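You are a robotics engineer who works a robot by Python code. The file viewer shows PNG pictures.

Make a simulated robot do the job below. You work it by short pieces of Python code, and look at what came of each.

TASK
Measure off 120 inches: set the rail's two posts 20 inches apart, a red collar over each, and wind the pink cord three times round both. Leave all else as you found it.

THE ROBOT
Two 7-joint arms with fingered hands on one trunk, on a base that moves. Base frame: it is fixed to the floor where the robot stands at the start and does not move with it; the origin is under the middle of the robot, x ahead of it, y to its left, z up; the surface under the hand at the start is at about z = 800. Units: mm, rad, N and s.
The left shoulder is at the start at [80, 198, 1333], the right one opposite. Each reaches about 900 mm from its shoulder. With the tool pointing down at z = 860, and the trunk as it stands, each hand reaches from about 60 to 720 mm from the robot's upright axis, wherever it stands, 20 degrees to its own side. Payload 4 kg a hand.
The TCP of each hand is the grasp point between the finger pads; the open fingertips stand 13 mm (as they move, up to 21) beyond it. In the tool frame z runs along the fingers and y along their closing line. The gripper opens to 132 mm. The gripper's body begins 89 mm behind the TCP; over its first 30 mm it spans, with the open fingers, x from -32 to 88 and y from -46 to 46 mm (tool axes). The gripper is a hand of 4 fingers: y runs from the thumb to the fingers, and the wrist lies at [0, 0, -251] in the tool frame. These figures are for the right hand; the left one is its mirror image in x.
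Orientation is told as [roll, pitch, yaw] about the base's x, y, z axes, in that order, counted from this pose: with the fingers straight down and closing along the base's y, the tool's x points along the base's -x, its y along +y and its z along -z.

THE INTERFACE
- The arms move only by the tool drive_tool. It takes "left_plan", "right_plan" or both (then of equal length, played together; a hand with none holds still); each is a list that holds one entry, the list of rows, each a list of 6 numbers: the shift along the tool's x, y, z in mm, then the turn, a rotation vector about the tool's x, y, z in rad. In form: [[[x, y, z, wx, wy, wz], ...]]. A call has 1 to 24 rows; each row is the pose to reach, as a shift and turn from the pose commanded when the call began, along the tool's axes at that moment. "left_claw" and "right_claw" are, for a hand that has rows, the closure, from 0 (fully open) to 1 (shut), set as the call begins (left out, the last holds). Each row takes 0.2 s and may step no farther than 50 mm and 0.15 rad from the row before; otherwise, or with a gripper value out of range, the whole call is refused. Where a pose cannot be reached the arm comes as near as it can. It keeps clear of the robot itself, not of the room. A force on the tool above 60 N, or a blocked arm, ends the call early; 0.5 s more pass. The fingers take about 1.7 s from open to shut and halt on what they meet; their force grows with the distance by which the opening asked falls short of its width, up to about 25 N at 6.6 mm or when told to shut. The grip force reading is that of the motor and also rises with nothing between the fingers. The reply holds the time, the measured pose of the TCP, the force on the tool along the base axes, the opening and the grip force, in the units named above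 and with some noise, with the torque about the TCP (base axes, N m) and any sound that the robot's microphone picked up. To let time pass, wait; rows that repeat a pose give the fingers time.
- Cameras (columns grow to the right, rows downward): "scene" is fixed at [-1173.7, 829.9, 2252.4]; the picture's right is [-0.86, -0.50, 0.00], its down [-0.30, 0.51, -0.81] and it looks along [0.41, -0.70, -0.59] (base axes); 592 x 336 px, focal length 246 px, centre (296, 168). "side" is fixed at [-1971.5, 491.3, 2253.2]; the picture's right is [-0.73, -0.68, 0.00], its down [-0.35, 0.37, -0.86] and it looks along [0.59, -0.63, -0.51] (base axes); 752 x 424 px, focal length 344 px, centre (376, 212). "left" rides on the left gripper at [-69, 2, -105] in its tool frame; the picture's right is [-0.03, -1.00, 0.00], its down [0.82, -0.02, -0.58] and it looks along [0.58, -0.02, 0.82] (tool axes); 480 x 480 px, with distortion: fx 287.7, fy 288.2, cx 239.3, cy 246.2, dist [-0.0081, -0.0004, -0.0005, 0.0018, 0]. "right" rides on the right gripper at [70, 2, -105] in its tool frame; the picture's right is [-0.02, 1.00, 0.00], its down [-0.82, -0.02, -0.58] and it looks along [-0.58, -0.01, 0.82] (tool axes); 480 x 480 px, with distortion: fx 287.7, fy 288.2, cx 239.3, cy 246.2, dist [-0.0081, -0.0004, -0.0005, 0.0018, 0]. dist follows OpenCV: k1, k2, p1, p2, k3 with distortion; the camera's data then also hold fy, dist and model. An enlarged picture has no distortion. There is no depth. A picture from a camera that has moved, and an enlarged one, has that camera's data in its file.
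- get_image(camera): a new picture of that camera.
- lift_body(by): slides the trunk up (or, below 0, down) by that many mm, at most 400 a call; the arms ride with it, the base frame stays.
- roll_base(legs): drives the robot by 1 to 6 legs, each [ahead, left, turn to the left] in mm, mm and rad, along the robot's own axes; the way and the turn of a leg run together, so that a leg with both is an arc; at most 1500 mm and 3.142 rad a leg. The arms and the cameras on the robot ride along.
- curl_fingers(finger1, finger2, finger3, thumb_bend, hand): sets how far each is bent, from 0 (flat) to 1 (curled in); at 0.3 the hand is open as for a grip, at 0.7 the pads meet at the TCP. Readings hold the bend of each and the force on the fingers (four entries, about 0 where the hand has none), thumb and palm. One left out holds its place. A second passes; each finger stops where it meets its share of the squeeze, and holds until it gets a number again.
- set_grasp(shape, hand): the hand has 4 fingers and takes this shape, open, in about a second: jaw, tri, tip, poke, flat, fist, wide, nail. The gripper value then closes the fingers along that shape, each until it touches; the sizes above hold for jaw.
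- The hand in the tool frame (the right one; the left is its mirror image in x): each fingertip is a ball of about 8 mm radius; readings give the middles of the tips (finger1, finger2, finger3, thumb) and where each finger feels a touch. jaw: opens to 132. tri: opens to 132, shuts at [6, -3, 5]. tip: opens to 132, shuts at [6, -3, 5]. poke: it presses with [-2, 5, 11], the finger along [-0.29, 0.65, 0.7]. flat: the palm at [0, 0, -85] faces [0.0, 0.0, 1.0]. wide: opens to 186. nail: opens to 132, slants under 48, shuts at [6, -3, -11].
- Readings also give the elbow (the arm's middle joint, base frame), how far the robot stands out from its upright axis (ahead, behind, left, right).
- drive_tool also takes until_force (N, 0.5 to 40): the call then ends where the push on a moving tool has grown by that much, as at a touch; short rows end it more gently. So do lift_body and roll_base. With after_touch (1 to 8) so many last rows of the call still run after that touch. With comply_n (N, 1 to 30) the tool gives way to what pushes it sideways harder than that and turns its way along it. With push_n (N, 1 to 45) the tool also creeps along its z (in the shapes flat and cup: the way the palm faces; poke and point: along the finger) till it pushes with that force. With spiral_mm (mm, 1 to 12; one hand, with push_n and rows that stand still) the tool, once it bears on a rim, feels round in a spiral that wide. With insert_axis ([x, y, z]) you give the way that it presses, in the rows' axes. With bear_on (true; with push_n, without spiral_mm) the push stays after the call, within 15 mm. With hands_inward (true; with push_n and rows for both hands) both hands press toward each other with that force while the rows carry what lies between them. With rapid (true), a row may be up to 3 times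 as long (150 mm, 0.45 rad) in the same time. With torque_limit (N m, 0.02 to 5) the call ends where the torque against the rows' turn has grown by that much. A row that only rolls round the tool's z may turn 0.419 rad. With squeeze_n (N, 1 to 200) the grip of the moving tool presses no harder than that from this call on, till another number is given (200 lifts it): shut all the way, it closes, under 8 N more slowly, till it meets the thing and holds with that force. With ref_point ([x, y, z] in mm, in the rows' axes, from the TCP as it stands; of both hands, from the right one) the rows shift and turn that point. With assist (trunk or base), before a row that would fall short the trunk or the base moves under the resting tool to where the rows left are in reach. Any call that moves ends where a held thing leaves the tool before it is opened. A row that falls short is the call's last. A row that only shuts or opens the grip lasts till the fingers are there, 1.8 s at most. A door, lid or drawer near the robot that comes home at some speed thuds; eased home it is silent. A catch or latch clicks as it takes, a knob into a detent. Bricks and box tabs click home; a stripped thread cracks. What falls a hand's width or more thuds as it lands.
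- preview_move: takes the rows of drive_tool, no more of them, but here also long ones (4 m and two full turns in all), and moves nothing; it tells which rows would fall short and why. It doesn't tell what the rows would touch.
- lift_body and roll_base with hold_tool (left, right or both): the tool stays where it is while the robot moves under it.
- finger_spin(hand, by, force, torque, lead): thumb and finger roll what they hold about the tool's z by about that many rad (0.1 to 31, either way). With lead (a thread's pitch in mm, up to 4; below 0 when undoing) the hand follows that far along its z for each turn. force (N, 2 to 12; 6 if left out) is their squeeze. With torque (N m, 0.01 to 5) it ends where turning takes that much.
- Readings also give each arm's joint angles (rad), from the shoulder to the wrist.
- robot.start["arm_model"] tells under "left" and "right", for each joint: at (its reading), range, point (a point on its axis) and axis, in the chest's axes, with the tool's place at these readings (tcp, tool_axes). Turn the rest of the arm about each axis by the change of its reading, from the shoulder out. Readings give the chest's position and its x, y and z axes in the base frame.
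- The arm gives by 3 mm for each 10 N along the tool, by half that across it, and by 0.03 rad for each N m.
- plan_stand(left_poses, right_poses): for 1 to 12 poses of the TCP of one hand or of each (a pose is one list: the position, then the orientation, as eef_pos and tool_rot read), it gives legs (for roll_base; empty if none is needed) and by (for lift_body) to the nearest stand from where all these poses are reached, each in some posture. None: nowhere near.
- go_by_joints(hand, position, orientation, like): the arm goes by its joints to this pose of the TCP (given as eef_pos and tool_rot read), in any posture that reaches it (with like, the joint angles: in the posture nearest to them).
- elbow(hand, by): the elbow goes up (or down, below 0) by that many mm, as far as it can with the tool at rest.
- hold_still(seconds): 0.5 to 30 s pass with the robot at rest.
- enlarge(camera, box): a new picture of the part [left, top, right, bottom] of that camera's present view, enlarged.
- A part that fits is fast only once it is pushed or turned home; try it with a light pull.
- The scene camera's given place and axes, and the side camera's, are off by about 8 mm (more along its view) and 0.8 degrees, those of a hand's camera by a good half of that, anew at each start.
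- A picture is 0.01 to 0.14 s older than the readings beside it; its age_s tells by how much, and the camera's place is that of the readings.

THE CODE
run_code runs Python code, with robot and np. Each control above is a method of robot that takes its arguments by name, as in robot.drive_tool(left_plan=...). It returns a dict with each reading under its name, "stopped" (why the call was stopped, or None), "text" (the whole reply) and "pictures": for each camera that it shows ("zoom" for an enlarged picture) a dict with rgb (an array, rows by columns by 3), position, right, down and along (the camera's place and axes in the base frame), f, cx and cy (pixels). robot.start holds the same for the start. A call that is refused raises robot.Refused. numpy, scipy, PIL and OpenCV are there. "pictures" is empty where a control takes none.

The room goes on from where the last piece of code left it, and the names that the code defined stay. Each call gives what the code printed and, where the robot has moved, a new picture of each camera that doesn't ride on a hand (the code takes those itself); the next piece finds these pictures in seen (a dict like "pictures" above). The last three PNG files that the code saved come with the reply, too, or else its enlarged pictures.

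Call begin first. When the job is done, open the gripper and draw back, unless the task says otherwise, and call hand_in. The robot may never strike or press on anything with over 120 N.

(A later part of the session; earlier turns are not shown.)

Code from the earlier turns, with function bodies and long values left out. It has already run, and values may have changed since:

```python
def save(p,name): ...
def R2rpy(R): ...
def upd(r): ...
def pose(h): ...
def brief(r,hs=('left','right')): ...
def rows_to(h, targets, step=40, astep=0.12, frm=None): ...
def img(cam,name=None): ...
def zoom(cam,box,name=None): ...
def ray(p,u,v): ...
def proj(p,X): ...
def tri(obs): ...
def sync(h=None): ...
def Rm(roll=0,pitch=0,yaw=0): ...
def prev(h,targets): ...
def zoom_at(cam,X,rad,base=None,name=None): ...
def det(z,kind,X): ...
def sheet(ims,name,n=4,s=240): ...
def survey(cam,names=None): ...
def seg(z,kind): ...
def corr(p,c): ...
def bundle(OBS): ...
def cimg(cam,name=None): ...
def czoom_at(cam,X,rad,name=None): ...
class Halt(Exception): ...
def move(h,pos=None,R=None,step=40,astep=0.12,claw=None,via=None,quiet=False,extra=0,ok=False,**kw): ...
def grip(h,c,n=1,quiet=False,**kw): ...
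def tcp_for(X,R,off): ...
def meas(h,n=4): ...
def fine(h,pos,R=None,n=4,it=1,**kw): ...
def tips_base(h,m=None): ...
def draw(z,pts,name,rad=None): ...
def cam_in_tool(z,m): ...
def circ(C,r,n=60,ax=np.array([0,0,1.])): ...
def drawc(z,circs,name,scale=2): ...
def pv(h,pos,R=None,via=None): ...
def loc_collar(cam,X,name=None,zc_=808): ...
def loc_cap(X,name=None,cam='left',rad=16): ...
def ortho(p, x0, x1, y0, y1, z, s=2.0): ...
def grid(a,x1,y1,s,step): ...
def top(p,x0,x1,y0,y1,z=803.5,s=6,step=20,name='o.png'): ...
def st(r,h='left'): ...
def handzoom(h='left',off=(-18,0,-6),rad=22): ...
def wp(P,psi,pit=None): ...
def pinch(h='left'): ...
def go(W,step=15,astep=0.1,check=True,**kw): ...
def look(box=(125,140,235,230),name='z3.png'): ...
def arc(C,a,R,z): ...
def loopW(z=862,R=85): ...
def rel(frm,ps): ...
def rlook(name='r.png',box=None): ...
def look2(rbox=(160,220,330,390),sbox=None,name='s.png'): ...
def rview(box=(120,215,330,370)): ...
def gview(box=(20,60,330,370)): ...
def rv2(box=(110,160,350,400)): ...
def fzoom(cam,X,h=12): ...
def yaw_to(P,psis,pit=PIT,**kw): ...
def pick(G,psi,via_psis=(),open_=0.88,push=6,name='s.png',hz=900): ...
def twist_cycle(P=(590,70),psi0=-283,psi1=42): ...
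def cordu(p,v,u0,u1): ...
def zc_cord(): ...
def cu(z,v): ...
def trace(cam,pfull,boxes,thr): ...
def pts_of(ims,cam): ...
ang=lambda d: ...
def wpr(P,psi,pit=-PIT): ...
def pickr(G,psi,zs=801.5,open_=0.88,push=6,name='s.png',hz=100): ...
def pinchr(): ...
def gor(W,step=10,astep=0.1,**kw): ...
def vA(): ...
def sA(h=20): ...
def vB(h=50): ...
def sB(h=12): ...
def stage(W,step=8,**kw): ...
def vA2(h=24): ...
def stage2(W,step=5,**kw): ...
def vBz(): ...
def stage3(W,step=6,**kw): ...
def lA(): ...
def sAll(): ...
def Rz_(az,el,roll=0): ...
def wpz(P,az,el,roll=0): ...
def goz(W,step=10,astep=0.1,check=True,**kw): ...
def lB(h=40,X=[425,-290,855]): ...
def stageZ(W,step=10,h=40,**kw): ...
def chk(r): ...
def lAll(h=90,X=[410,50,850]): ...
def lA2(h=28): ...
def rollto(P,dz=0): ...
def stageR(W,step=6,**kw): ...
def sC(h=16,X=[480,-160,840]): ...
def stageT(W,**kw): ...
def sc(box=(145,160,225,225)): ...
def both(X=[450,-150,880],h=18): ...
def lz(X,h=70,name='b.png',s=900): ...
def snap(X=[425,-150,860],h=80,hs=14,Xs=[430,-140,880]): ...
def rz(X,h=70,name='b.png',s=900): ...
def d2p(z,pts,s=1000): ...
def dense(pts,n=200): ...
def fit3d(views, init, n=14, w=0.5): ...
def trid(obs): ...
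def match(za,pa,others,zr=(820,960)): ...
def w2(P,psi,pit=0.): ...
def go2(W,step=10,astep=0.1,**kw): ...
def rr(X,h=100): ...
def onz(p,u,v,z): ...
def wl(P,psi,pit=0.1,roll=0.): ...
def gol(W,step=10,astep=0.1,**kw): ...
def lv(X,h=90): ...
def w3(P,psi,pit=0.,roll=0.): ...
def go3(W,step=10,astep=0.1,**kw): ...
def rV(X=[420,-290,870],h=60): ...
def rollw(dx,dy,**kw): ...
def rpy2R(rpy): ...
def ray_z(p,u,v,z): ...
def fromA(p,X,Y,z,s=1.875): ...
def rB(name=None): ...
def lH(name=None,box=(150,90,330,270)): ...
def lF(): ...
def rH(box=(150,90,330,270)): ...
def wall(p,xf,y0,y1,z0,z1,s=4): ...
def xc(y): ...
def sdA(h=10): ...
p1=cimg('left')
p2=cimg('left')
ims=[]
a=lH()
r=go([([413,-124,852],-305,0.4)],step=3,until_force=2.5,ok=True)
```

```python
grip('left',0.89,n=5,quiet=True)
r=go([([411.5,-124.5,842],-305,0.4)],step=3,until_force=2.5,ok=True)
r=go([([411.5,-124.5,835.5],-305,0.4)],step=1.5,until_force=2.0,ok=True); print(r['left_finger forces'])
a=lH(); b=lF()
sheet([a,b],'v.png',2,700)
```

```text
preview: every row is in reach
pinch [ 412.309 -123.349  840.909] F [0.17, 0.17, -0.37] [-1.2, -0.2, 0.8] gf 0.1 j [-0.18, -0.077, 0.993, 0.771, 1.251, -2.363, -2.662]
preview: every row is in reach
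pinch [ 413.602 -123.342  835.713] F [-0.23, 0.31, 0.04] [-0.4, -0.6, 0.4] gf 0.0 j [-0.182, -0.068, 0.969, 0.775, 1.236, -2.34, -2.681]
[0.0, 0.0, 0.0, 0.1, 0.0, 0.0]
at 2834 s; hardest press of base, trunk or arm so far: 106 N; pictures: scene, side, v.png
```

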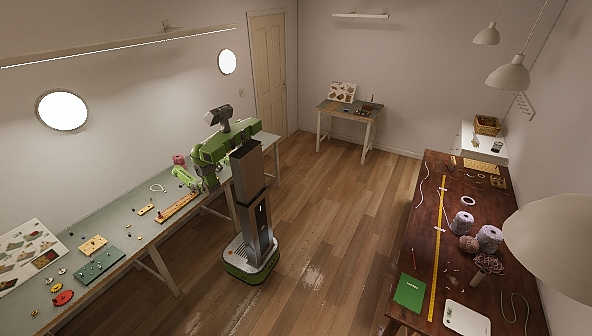

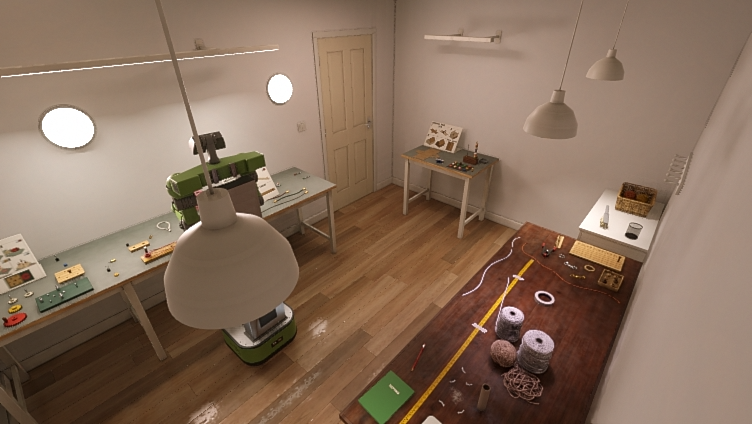

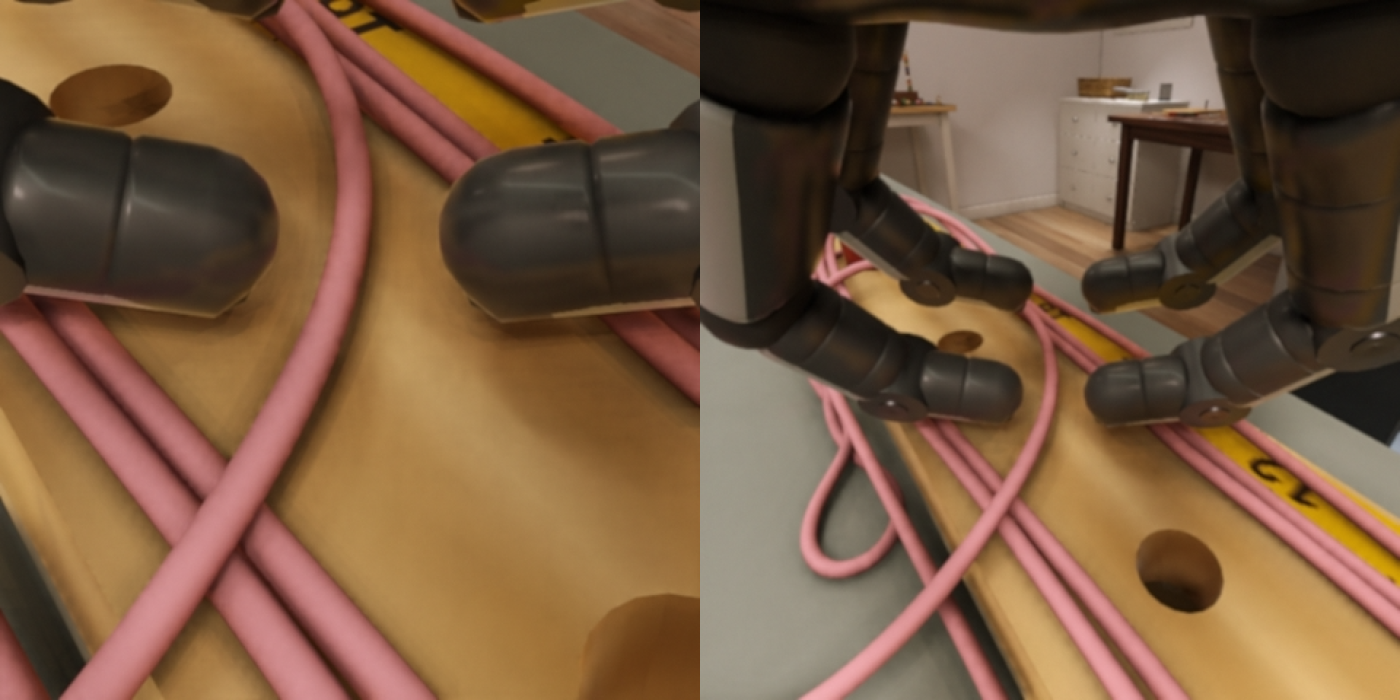

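```python
r=go([([411.5,-124.5,832.3],-305,0.4)],step=1.0,until_force=1.5,ok=True); print(r['left_finger forces'],r['stopped'])
a0=lH()
r=grip('left',1.0,n=13,squeeze_n=5,quiet=True); print(r['left_force'],r['left_finger forces'])
for sq in (12,200): r=grip('left',1.0,n=5,squeeze_n=sq,quiet=True)
print(r['left_fingertips'],r['left_grasp_force']); a=lH()
r=go([([413,-124,848],-305,0.4)],step=3,until_force=2.5,ok=True)
sheet([a0,a,lH(),lF()],'v.png',2,640)
```

```text
preview: every row is in reach
pinch [ 412.809 -123.449  831.109] F [0.28, 0.16, 0.15] [-1.0, -0.7, 0.1] gf 0.2 j [-0.18, -0.065, 0.955, 0.777, 1.227, -2.33, -2.691]
[0.1, 0.1, 0.1, 0.1, 0.1, 0.0] None
[0.0, 0.2, -0.2] [0.0, 0.0, 0.1, 0.0, 0.0, 0.1]
[[-18.3, 5.2, -10.3], [17.9, 4.4, -10.0], [17.4, -4.5, -9.6], [-18.5, -7.1, -9.6]] 25.2
preview: every row is in reach
pinch [ 412.509 -123.849  846.409] F [-0.18, -0.45, -0.11] [0.2, 1.1, 0.2] gf 24.8 j [-0.18, -0.079, 1.011, 0.764, 1.264, -2.379, -2.648]
at 2843 s; hardest press of base, trunk or arm so far: 106 N; pictures: scene, side, v.png
```

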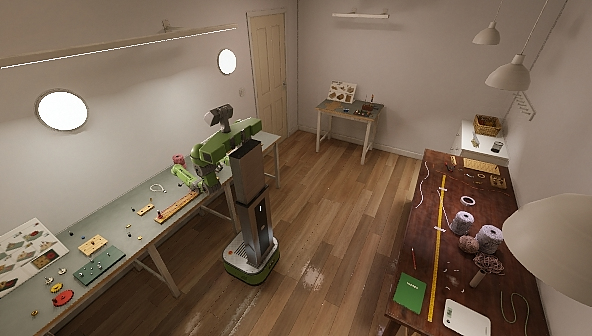

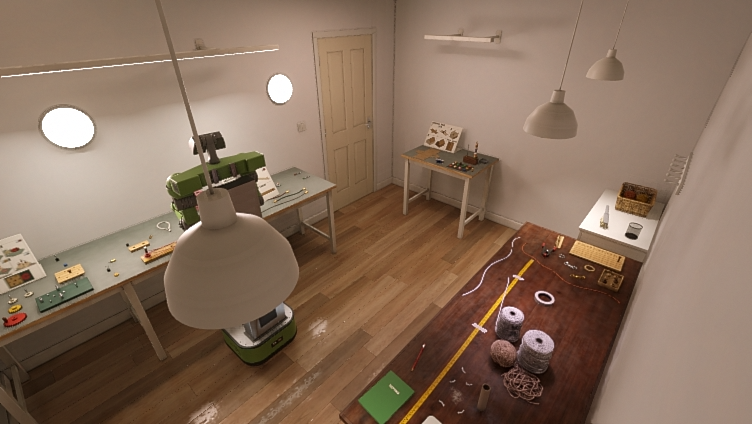

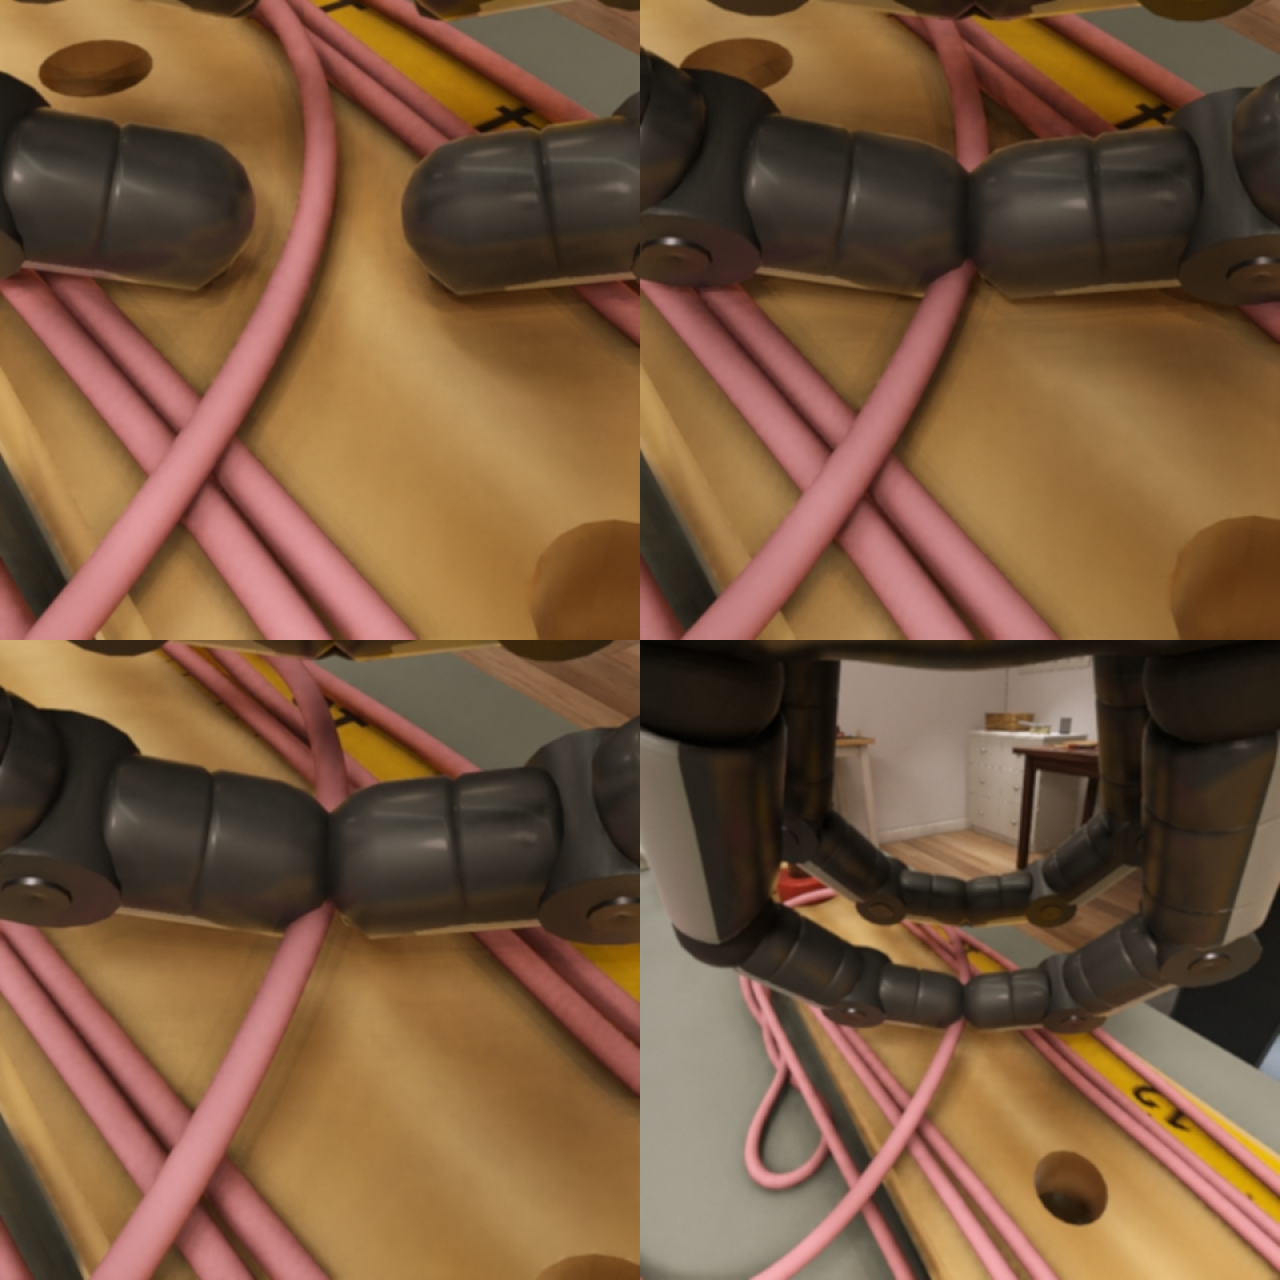

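```python
ims=[]
for W in ([([420,-118,868],-305,0.4),([460,-100,870],-305,0.4)],[([505,-90,865],-305,0.35)]):
    r=go(W,step=6,until_force=2.0,ok=True); chk(r)
    ims+=[lF(),sC(22,[470,-170,830])]
sheet(ims,'v.png',2,640)
```

```text
preview: every row is in reach
pinch [459.602 -99.842 868.713] F [-0.14, -0.02, -0.14] [0.0, 0.0, -0.4] gf 24.6 j [-0.119, 0.14, 0.929, 0.627, 1.279, -2.416, -2.681]
[-0.119, 0.14, 0.929, 0.627, 1.279, -2.416, -2.681] [0.072, -0.202, 1.03, 0.895, 0.555, -2.1, 0.586] ['hardest press of base, trunk or arm so far: 106 N', 'stops so far: 3']
preview: every row is in reach
pinch [506.554 -89.248 863.53 ] F [0.33, -0.06, -0.41] [0.2, 0.2, 0.2] gf 24.8 j [-0.113, 0.372, 0.707, 0.572, 1.15, -2.3, -2.8]
[-0.113, 0.372, 0.707, 0.572, 1.15, -2.3, -2.8] [0.072, -0.204, 1.03, 0.895, 0.555, -2.101, 0.586] ['hardest press of base, trunk or arm so far: 106 N', 'stops so far: 3']
at 2848 s; hardest press of base, trunk or arm so far: 106 N; pictures: scene, side, v.png
```

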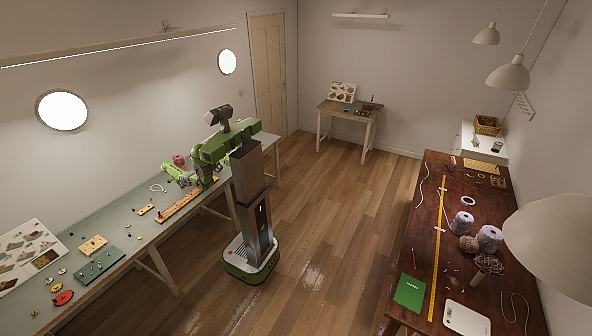

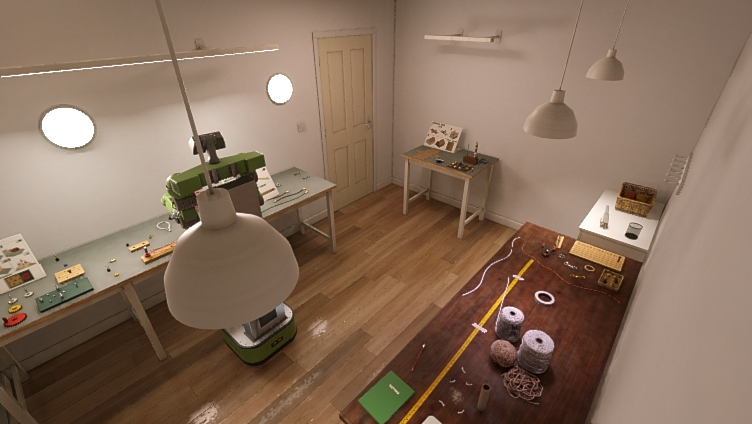

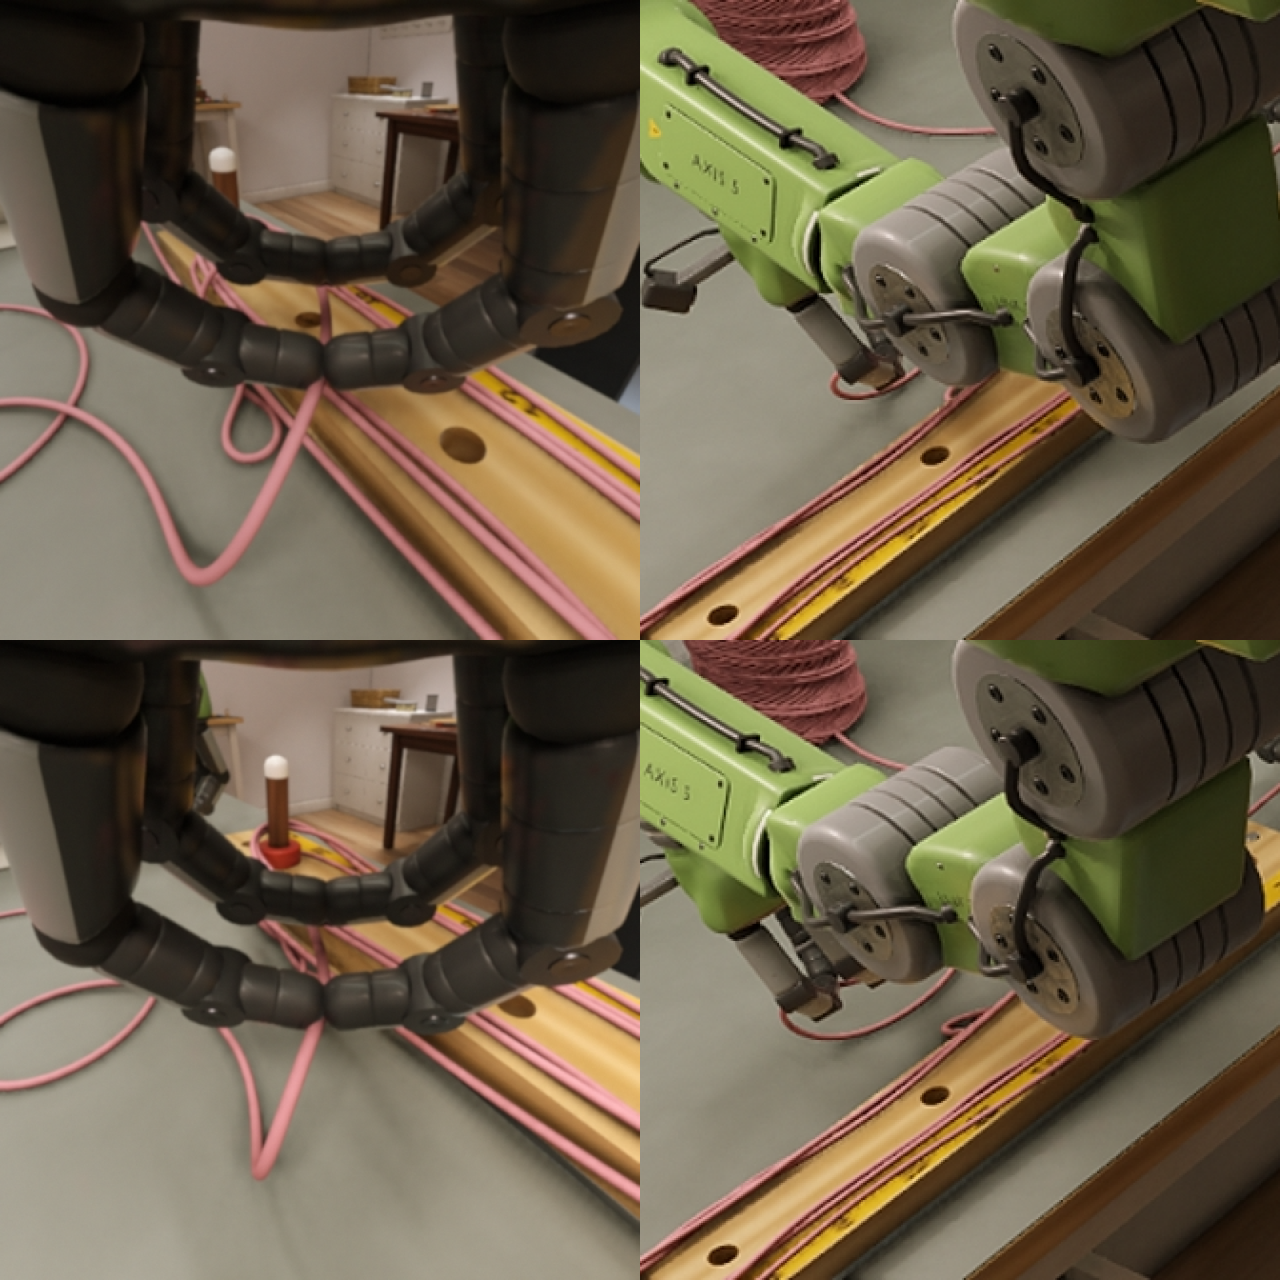

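```python
r=go([([535,-80,845],-298,0.2),([548,-78,816],-298,0.12)],step=6,until_force=2.0,ok=True); chk(r)
a=lF()
grip('left',0.88,n=4,quiet=True); grip('left',0.8,n=3,quiet=True); b=lF()
r=go([([546,-77,850],-298,0.12)],step=5,until_force=3,ok=True); c=lF()
r=go([([500,-60,930],-280,0.25)],step=15,claw=0.15); chk(r)
sheet([a,b,c,lF(),lAll(100,[450,-200,820]),sdA(14)],'v.png',3,640)
```

```text
preview: every row is in reach
pinch [548.977 -78.492 814.139] F [-0.14, 0.11, -0.22] [-0.3, 0.1, 0.3] gf 25.0 j [-0.173, 0.522, 0.431, 0.6, 0.745, -1.941, -2.88]
[-0.173, 0.522, 0.431, 0.6, 0.745, -1.941, -2.88] [0.072, -0.204, 1.031, 0.897, 0.555, -2.101, 0.586] ['hardest press of base, trunk or arm so far: 106 N', 'stops so far: 3']
preview: every row is in reach
pinch [545.977 -77.192 848.039] F [-0.35, -0.35, -0.21] [-0.1, 0.2, -0.3] gf 0.1 j [-0.171, 0.461, 0.557, 0.628, 0.819, -2.077, -2.798]
preview: every row is in reach
pinch [501.675 -59.426 930.025] F [-0.44, -0.36, -0.04] [0.5, 0.2, 0.0] gf 0.0 j [-0.084, 0.148, 1.038, 0.679, 1.183, -2.419, -2.278]
[-0.084, 0.148, 1.038, 0.679, 1.183, -2.419, -2.278] [0.072, -0.204, 1.035, 0.895, 0.559, -2.107, 0.588] ['hardest press of base, trunk or arm so far: 106 N', 'stops so far: 3']
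at 2859 s; hardest press of base, trunk or arm so far: 106 N; pictures: scene, side, v.png
```

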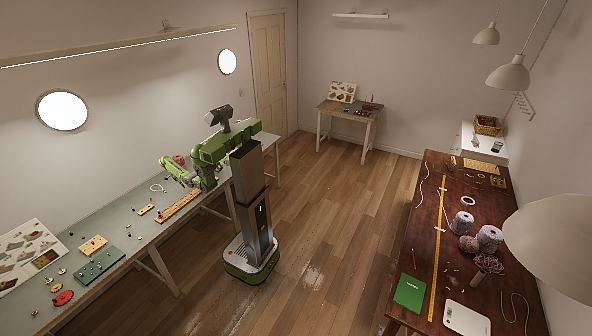

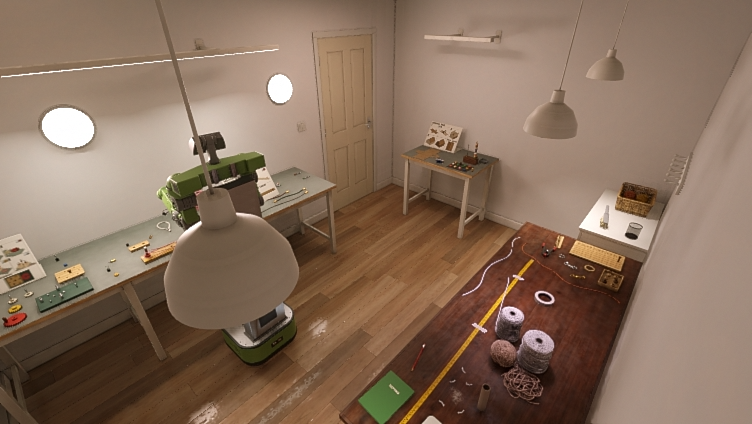

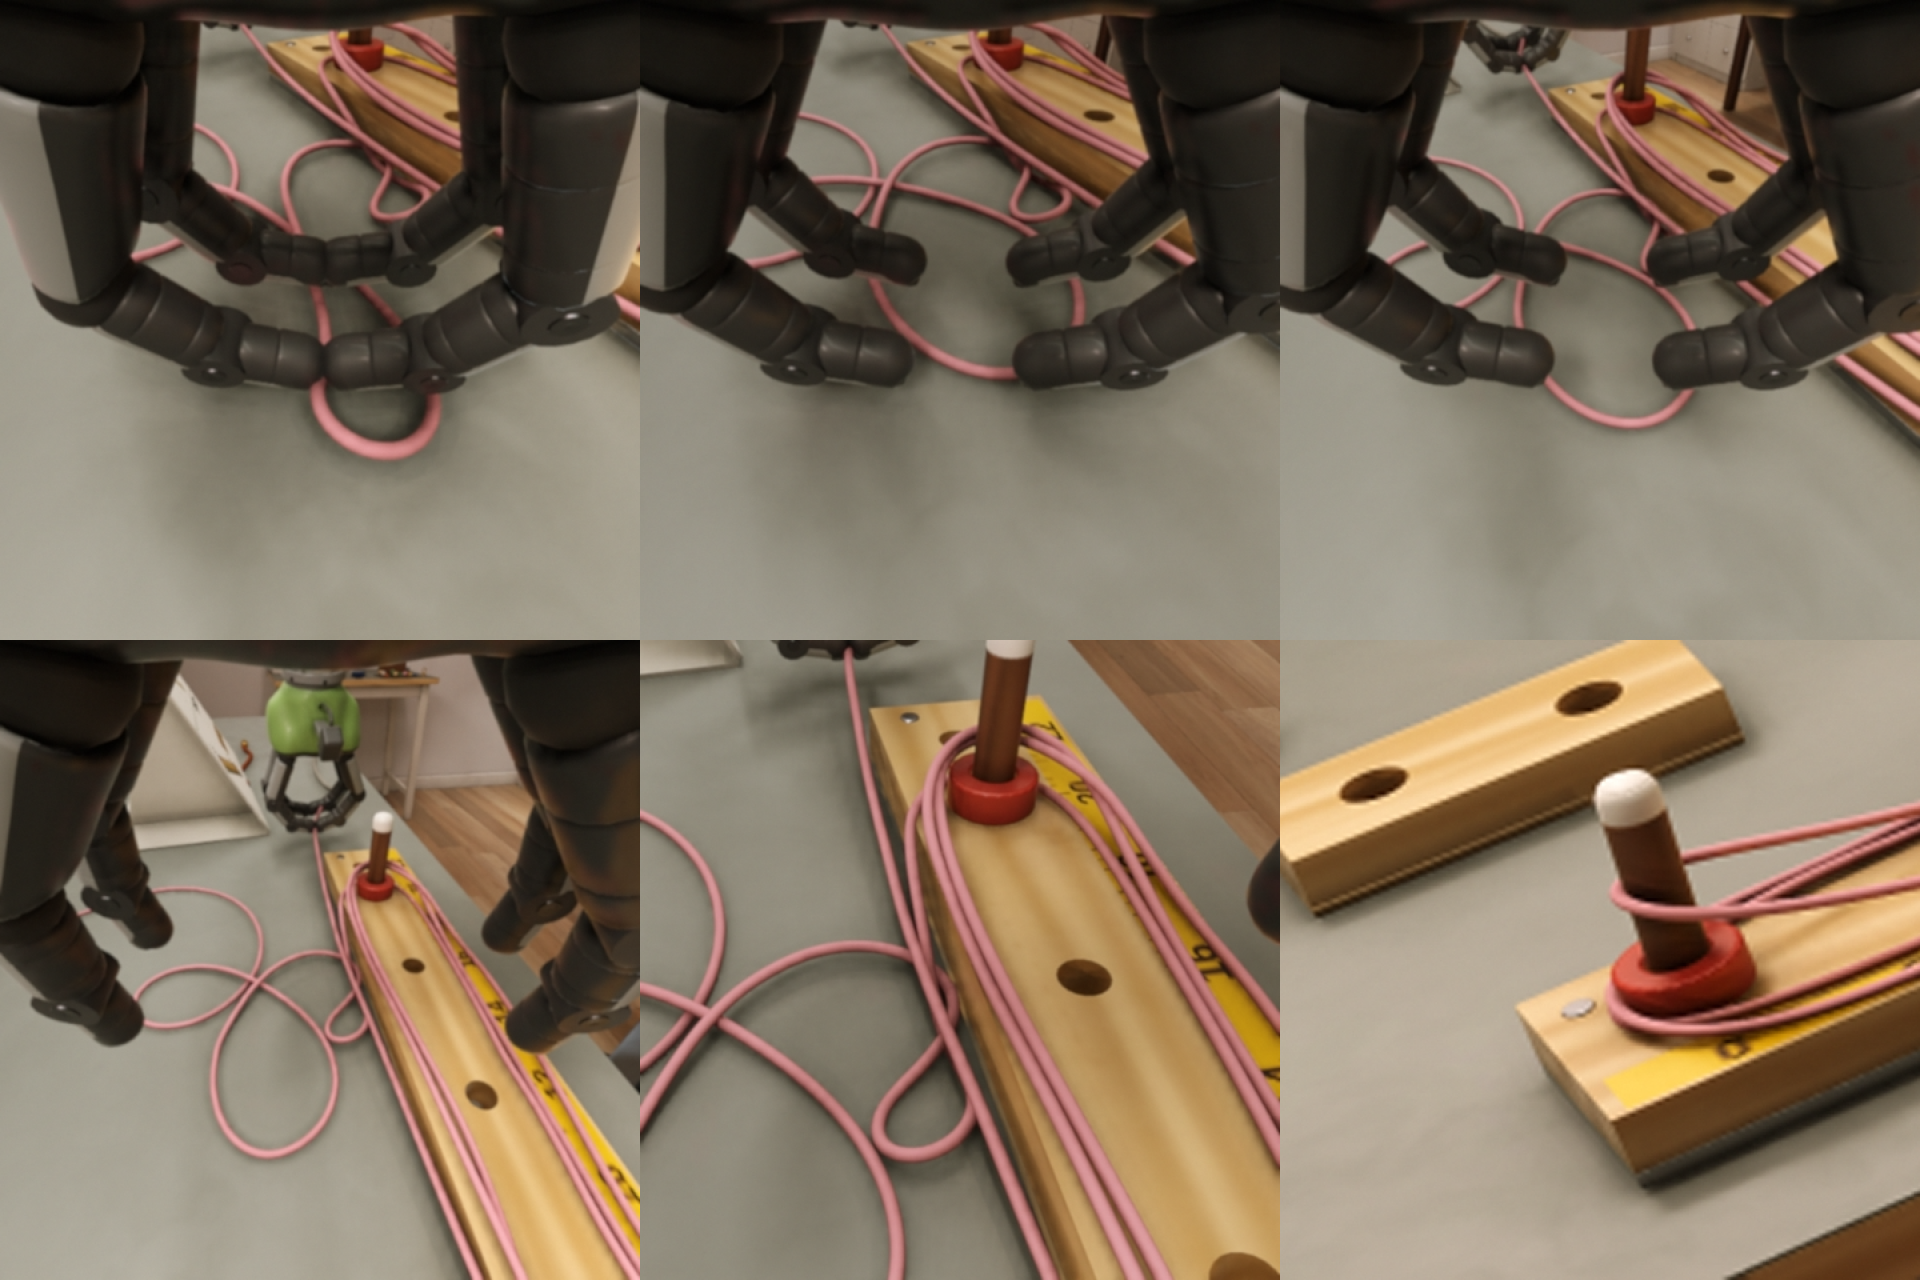

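```python
r=gor([((464,-414,815),-80)],step=3,astep=0.04,until_force=2.5)
ims=[sdA(12)]
grip('right',0.88,n=4,quiet=True); grip('right',0.82,n=4,quiet=True)
ims+=[rB(),sdA(12)]
r=gor([((464,-414,850),-80)],step=5,until_force=2.5)
ims+=[rB(),lF(),sdA(12)]
sheet(ims,'v.png',3,600)
```

```text
preview: every row is in reach
pinchr [ 463.578 -415.526  816.548] F [0.25, -0.17, -0.05] gf 11.5 j [0.049, -0.15, 0.97, 0.873, 0.522, -2.04, 0.494]
preview: every row is in reach
pinchr [ 463.378 -413.926  850.048] F [-0.09, -0.07, 0.41] gf 0.0 j [0.051, -0.18, 1.068, 0.878, 0.586, -2.154, 0.548]
at 2866 s; hardest press of base, trunk or arm so far: 106 N; pictures: scene, side, v.png
```

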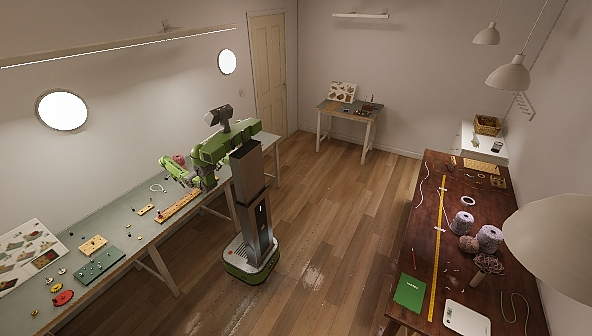

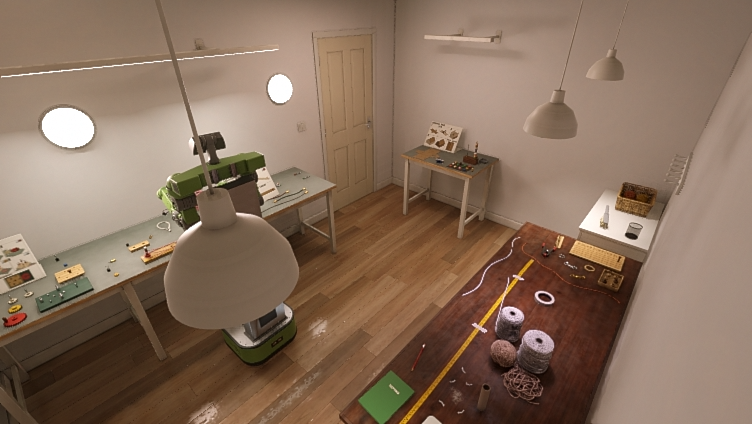

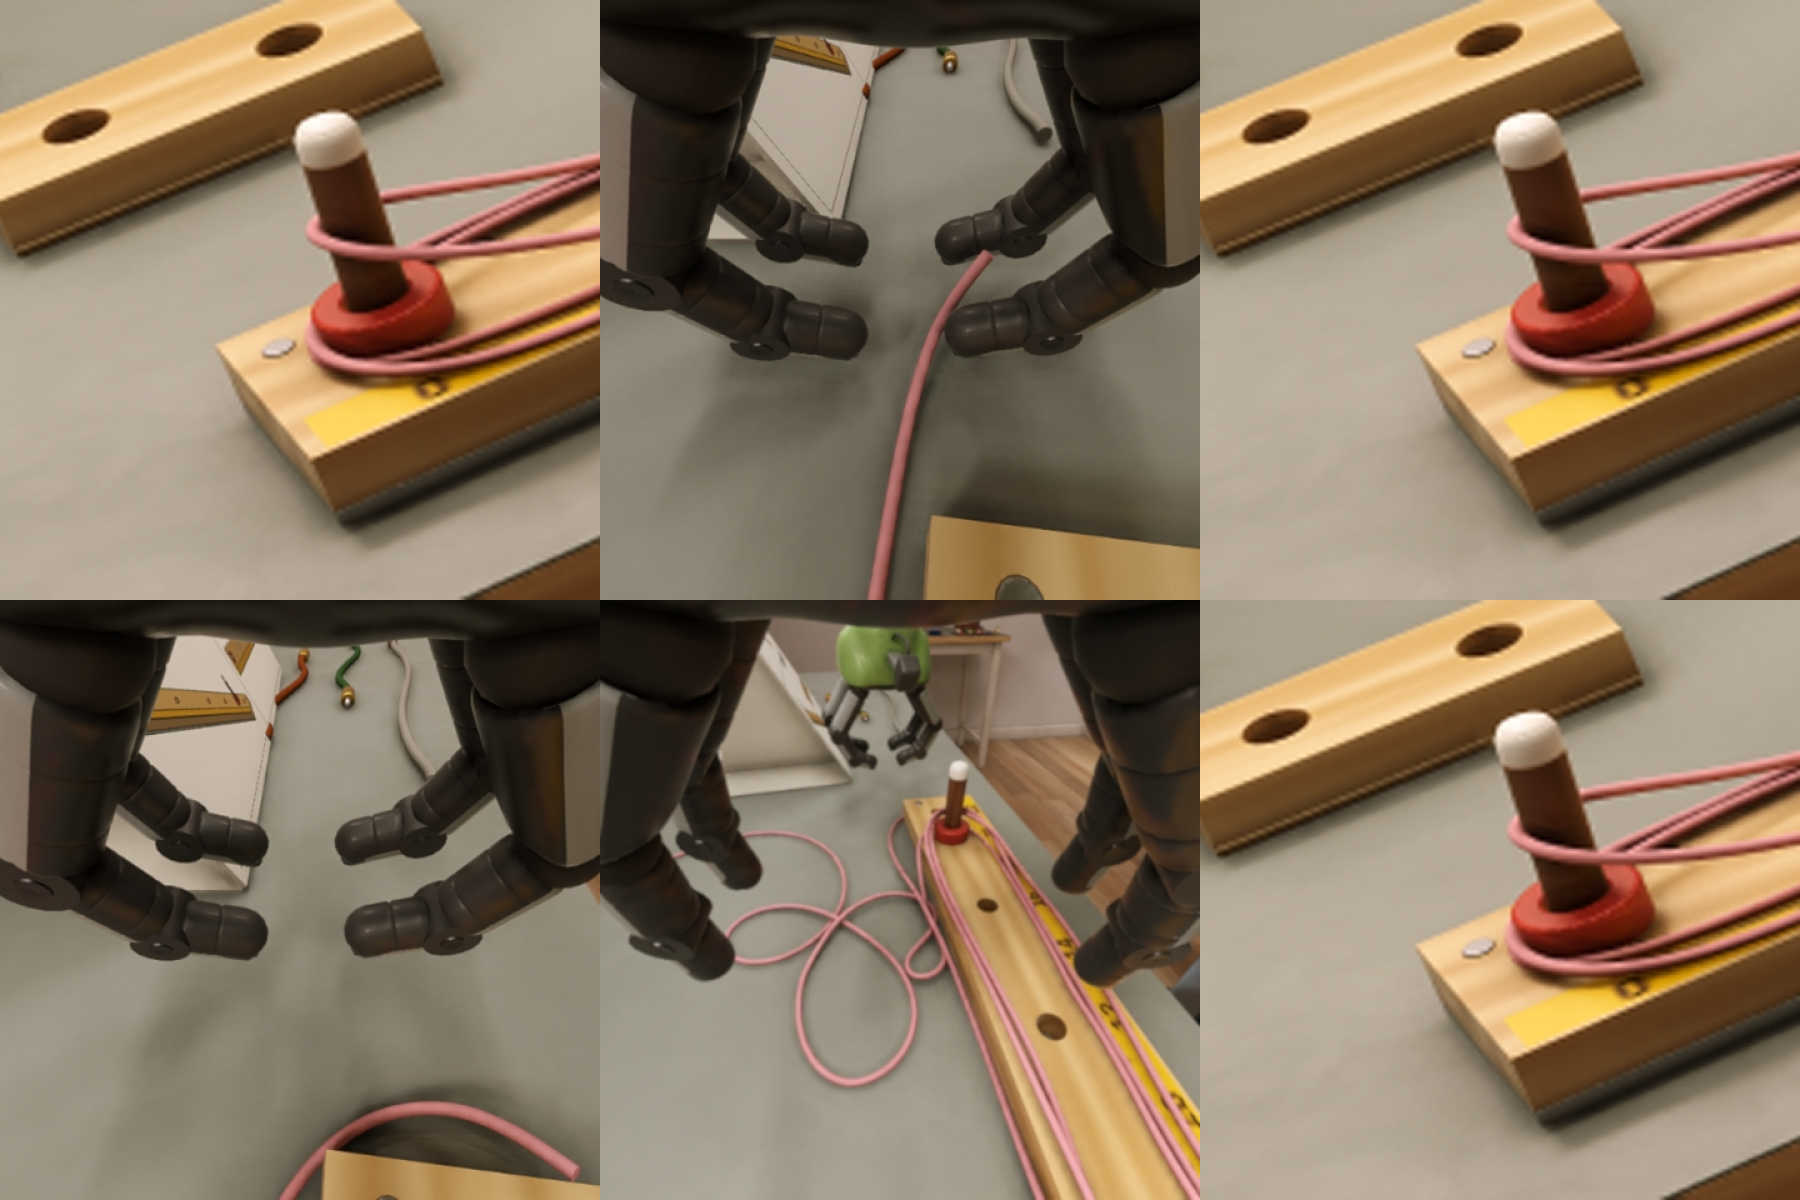

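```python
r=gor([((450,-420,930),-70)],step=15)
ims=[sdA(8)]
for i in range(2):
    robot.hold_still(seconds=10); ims.append(sdA(8))
ims+=[lAll(60,[417,-270,845]),sC(8,[402,227,855]),sC(24,[410,60,830])]
sheet(ims,'v.png',3,600)
```

```text
preview: every row is in reach
pinchr [ 449.037 -420.419  931.18 ] F [-0.16, 0.33, 0.27] gf 0.1 j [0.068, -0.29, 1.318, 0.918, 0.763, -2.409, 0.496]
at 2887 s; hardest press of base, trunk or arm so far: 106 N; pictures: scene, side, v.png
```

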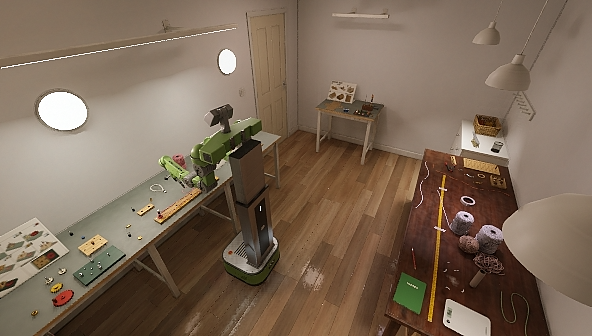

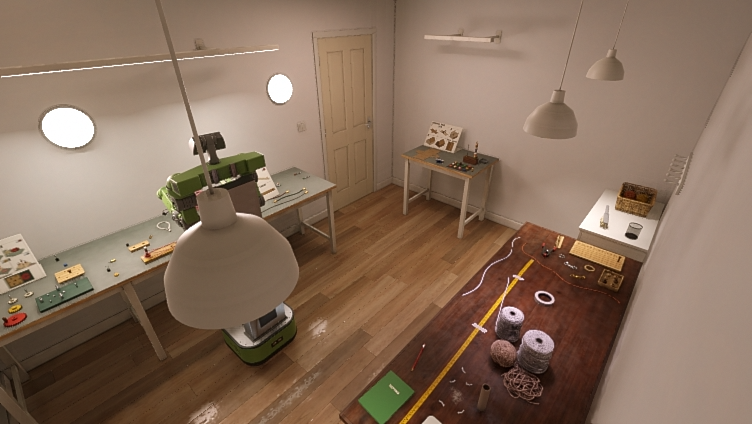

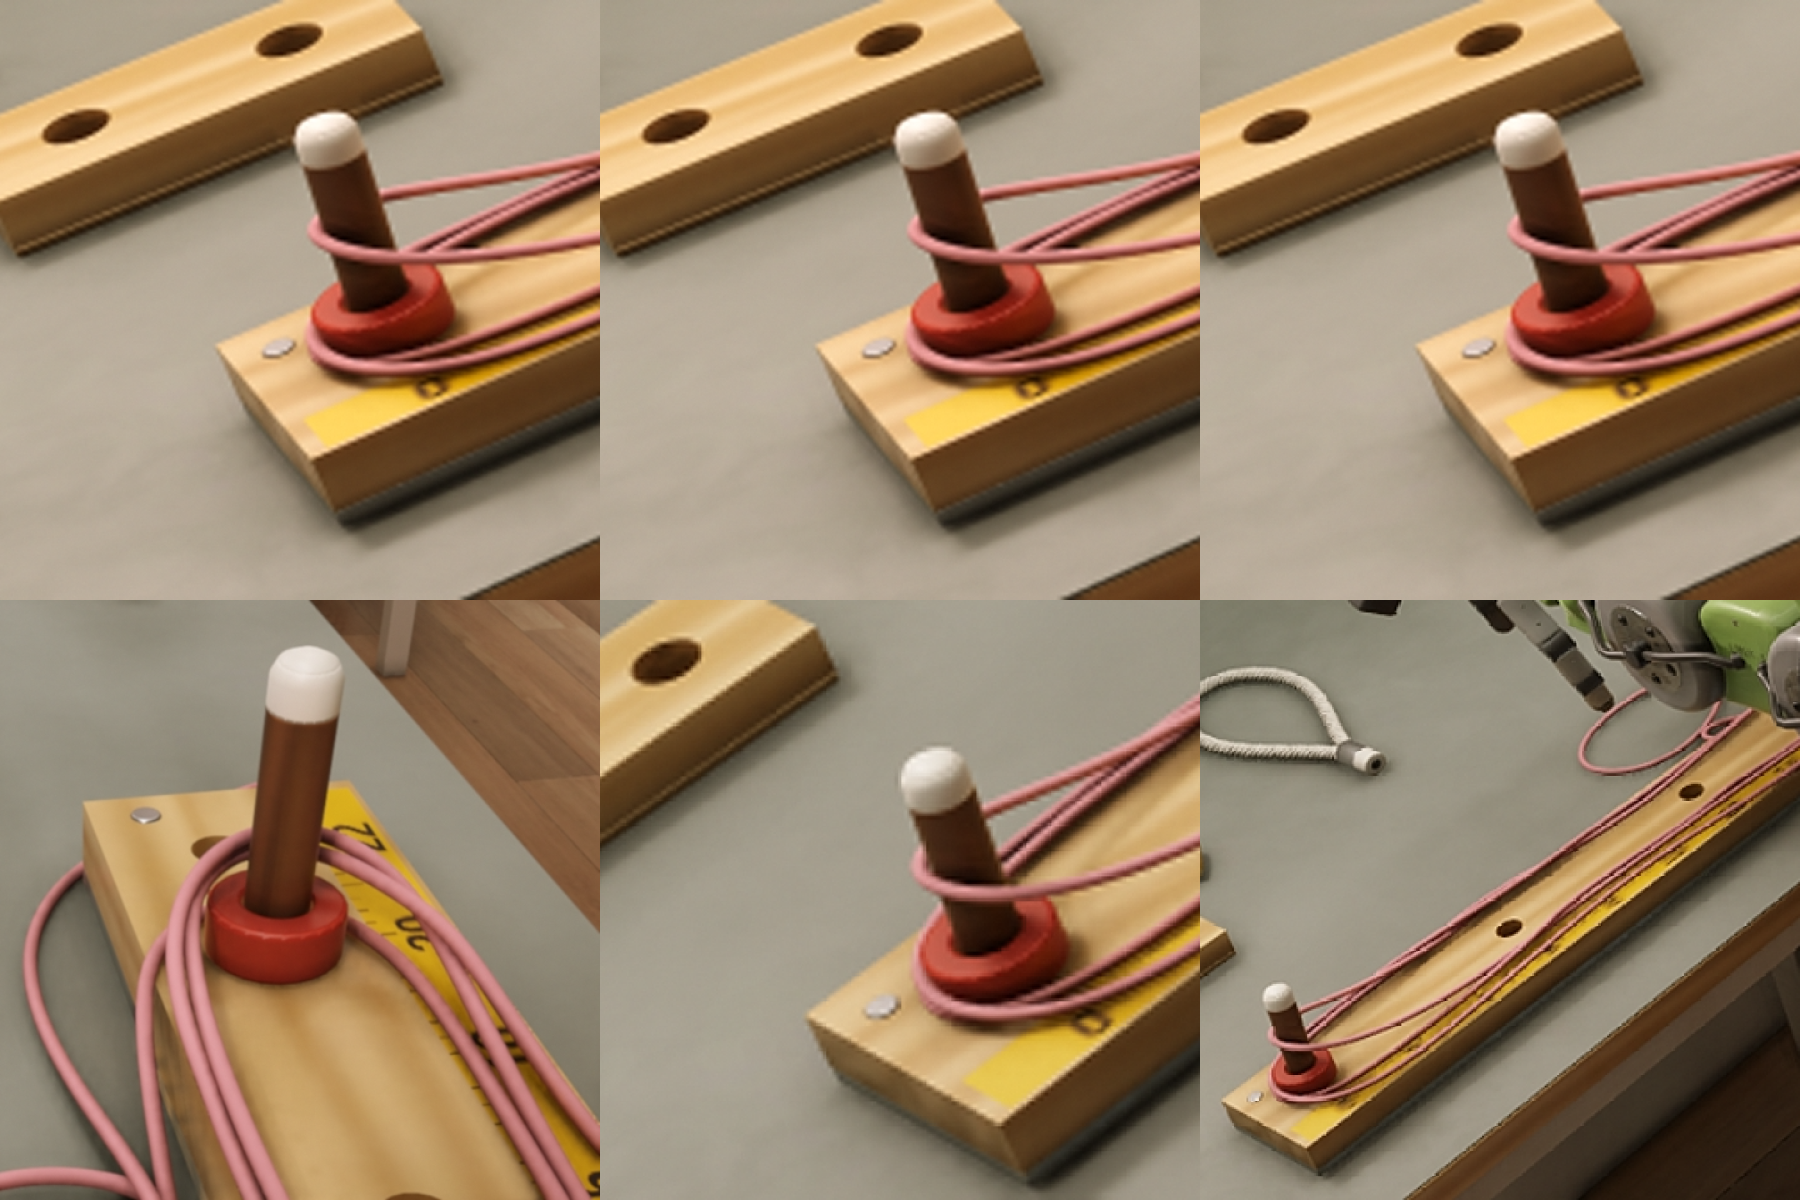

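```python
r=go([([470,100,960],-268,0.2),([420,320,950],-268,0.35)],step=30,claw=0.0); chk(r)
r=go([([402,300,890],-268,0.5)],step=12,until_force=4); chk(r)
a=lF(); b=lAll(55,[402,227,848])
sheet([a,b],'v.png',2,800)
```

```text
preview: every row is in reach
pinch [420.247 321.977 946.611] F [0.13, -0.09, 0.07] [0.1, 0.5, 0.8] gf 0.0 j [0.71, 0.518, 0.806, 0.438, 1.367, -2.62, -2.705]
[0.71, 0.518, 0.806, 0.438, 1.367, -2.62, -2.705] [0.068, -0.288, 1.318, 0.918, 0.763, -2.409, 0.496] ['hardest press of base, trunk or arm so far: 106 N', 'stops so far: 3']
preview: every row is in reach
pinch [402.427 300.942 888.82 ] F [0.05, -0.52, -0.29] [0.1, 1.2, -0.4] gf 0.1 j [0.752, 0.517, 0.66, 0.433, 1.398, -2.541, -2.813]
[0.752, 0.517, 0.66, 0.433, 1.398, -2.541, -2.813] [0.068, -0.288, 1.318, 0.918, 0.763, -2.409, 0.496] ['hardest press of base, trunk or arm so far: 106 N', 'stops so far: 3']
at 2894 s; hardest press of base, trunk or arm so far: 106 N; pictures: scene, side, v.png
```

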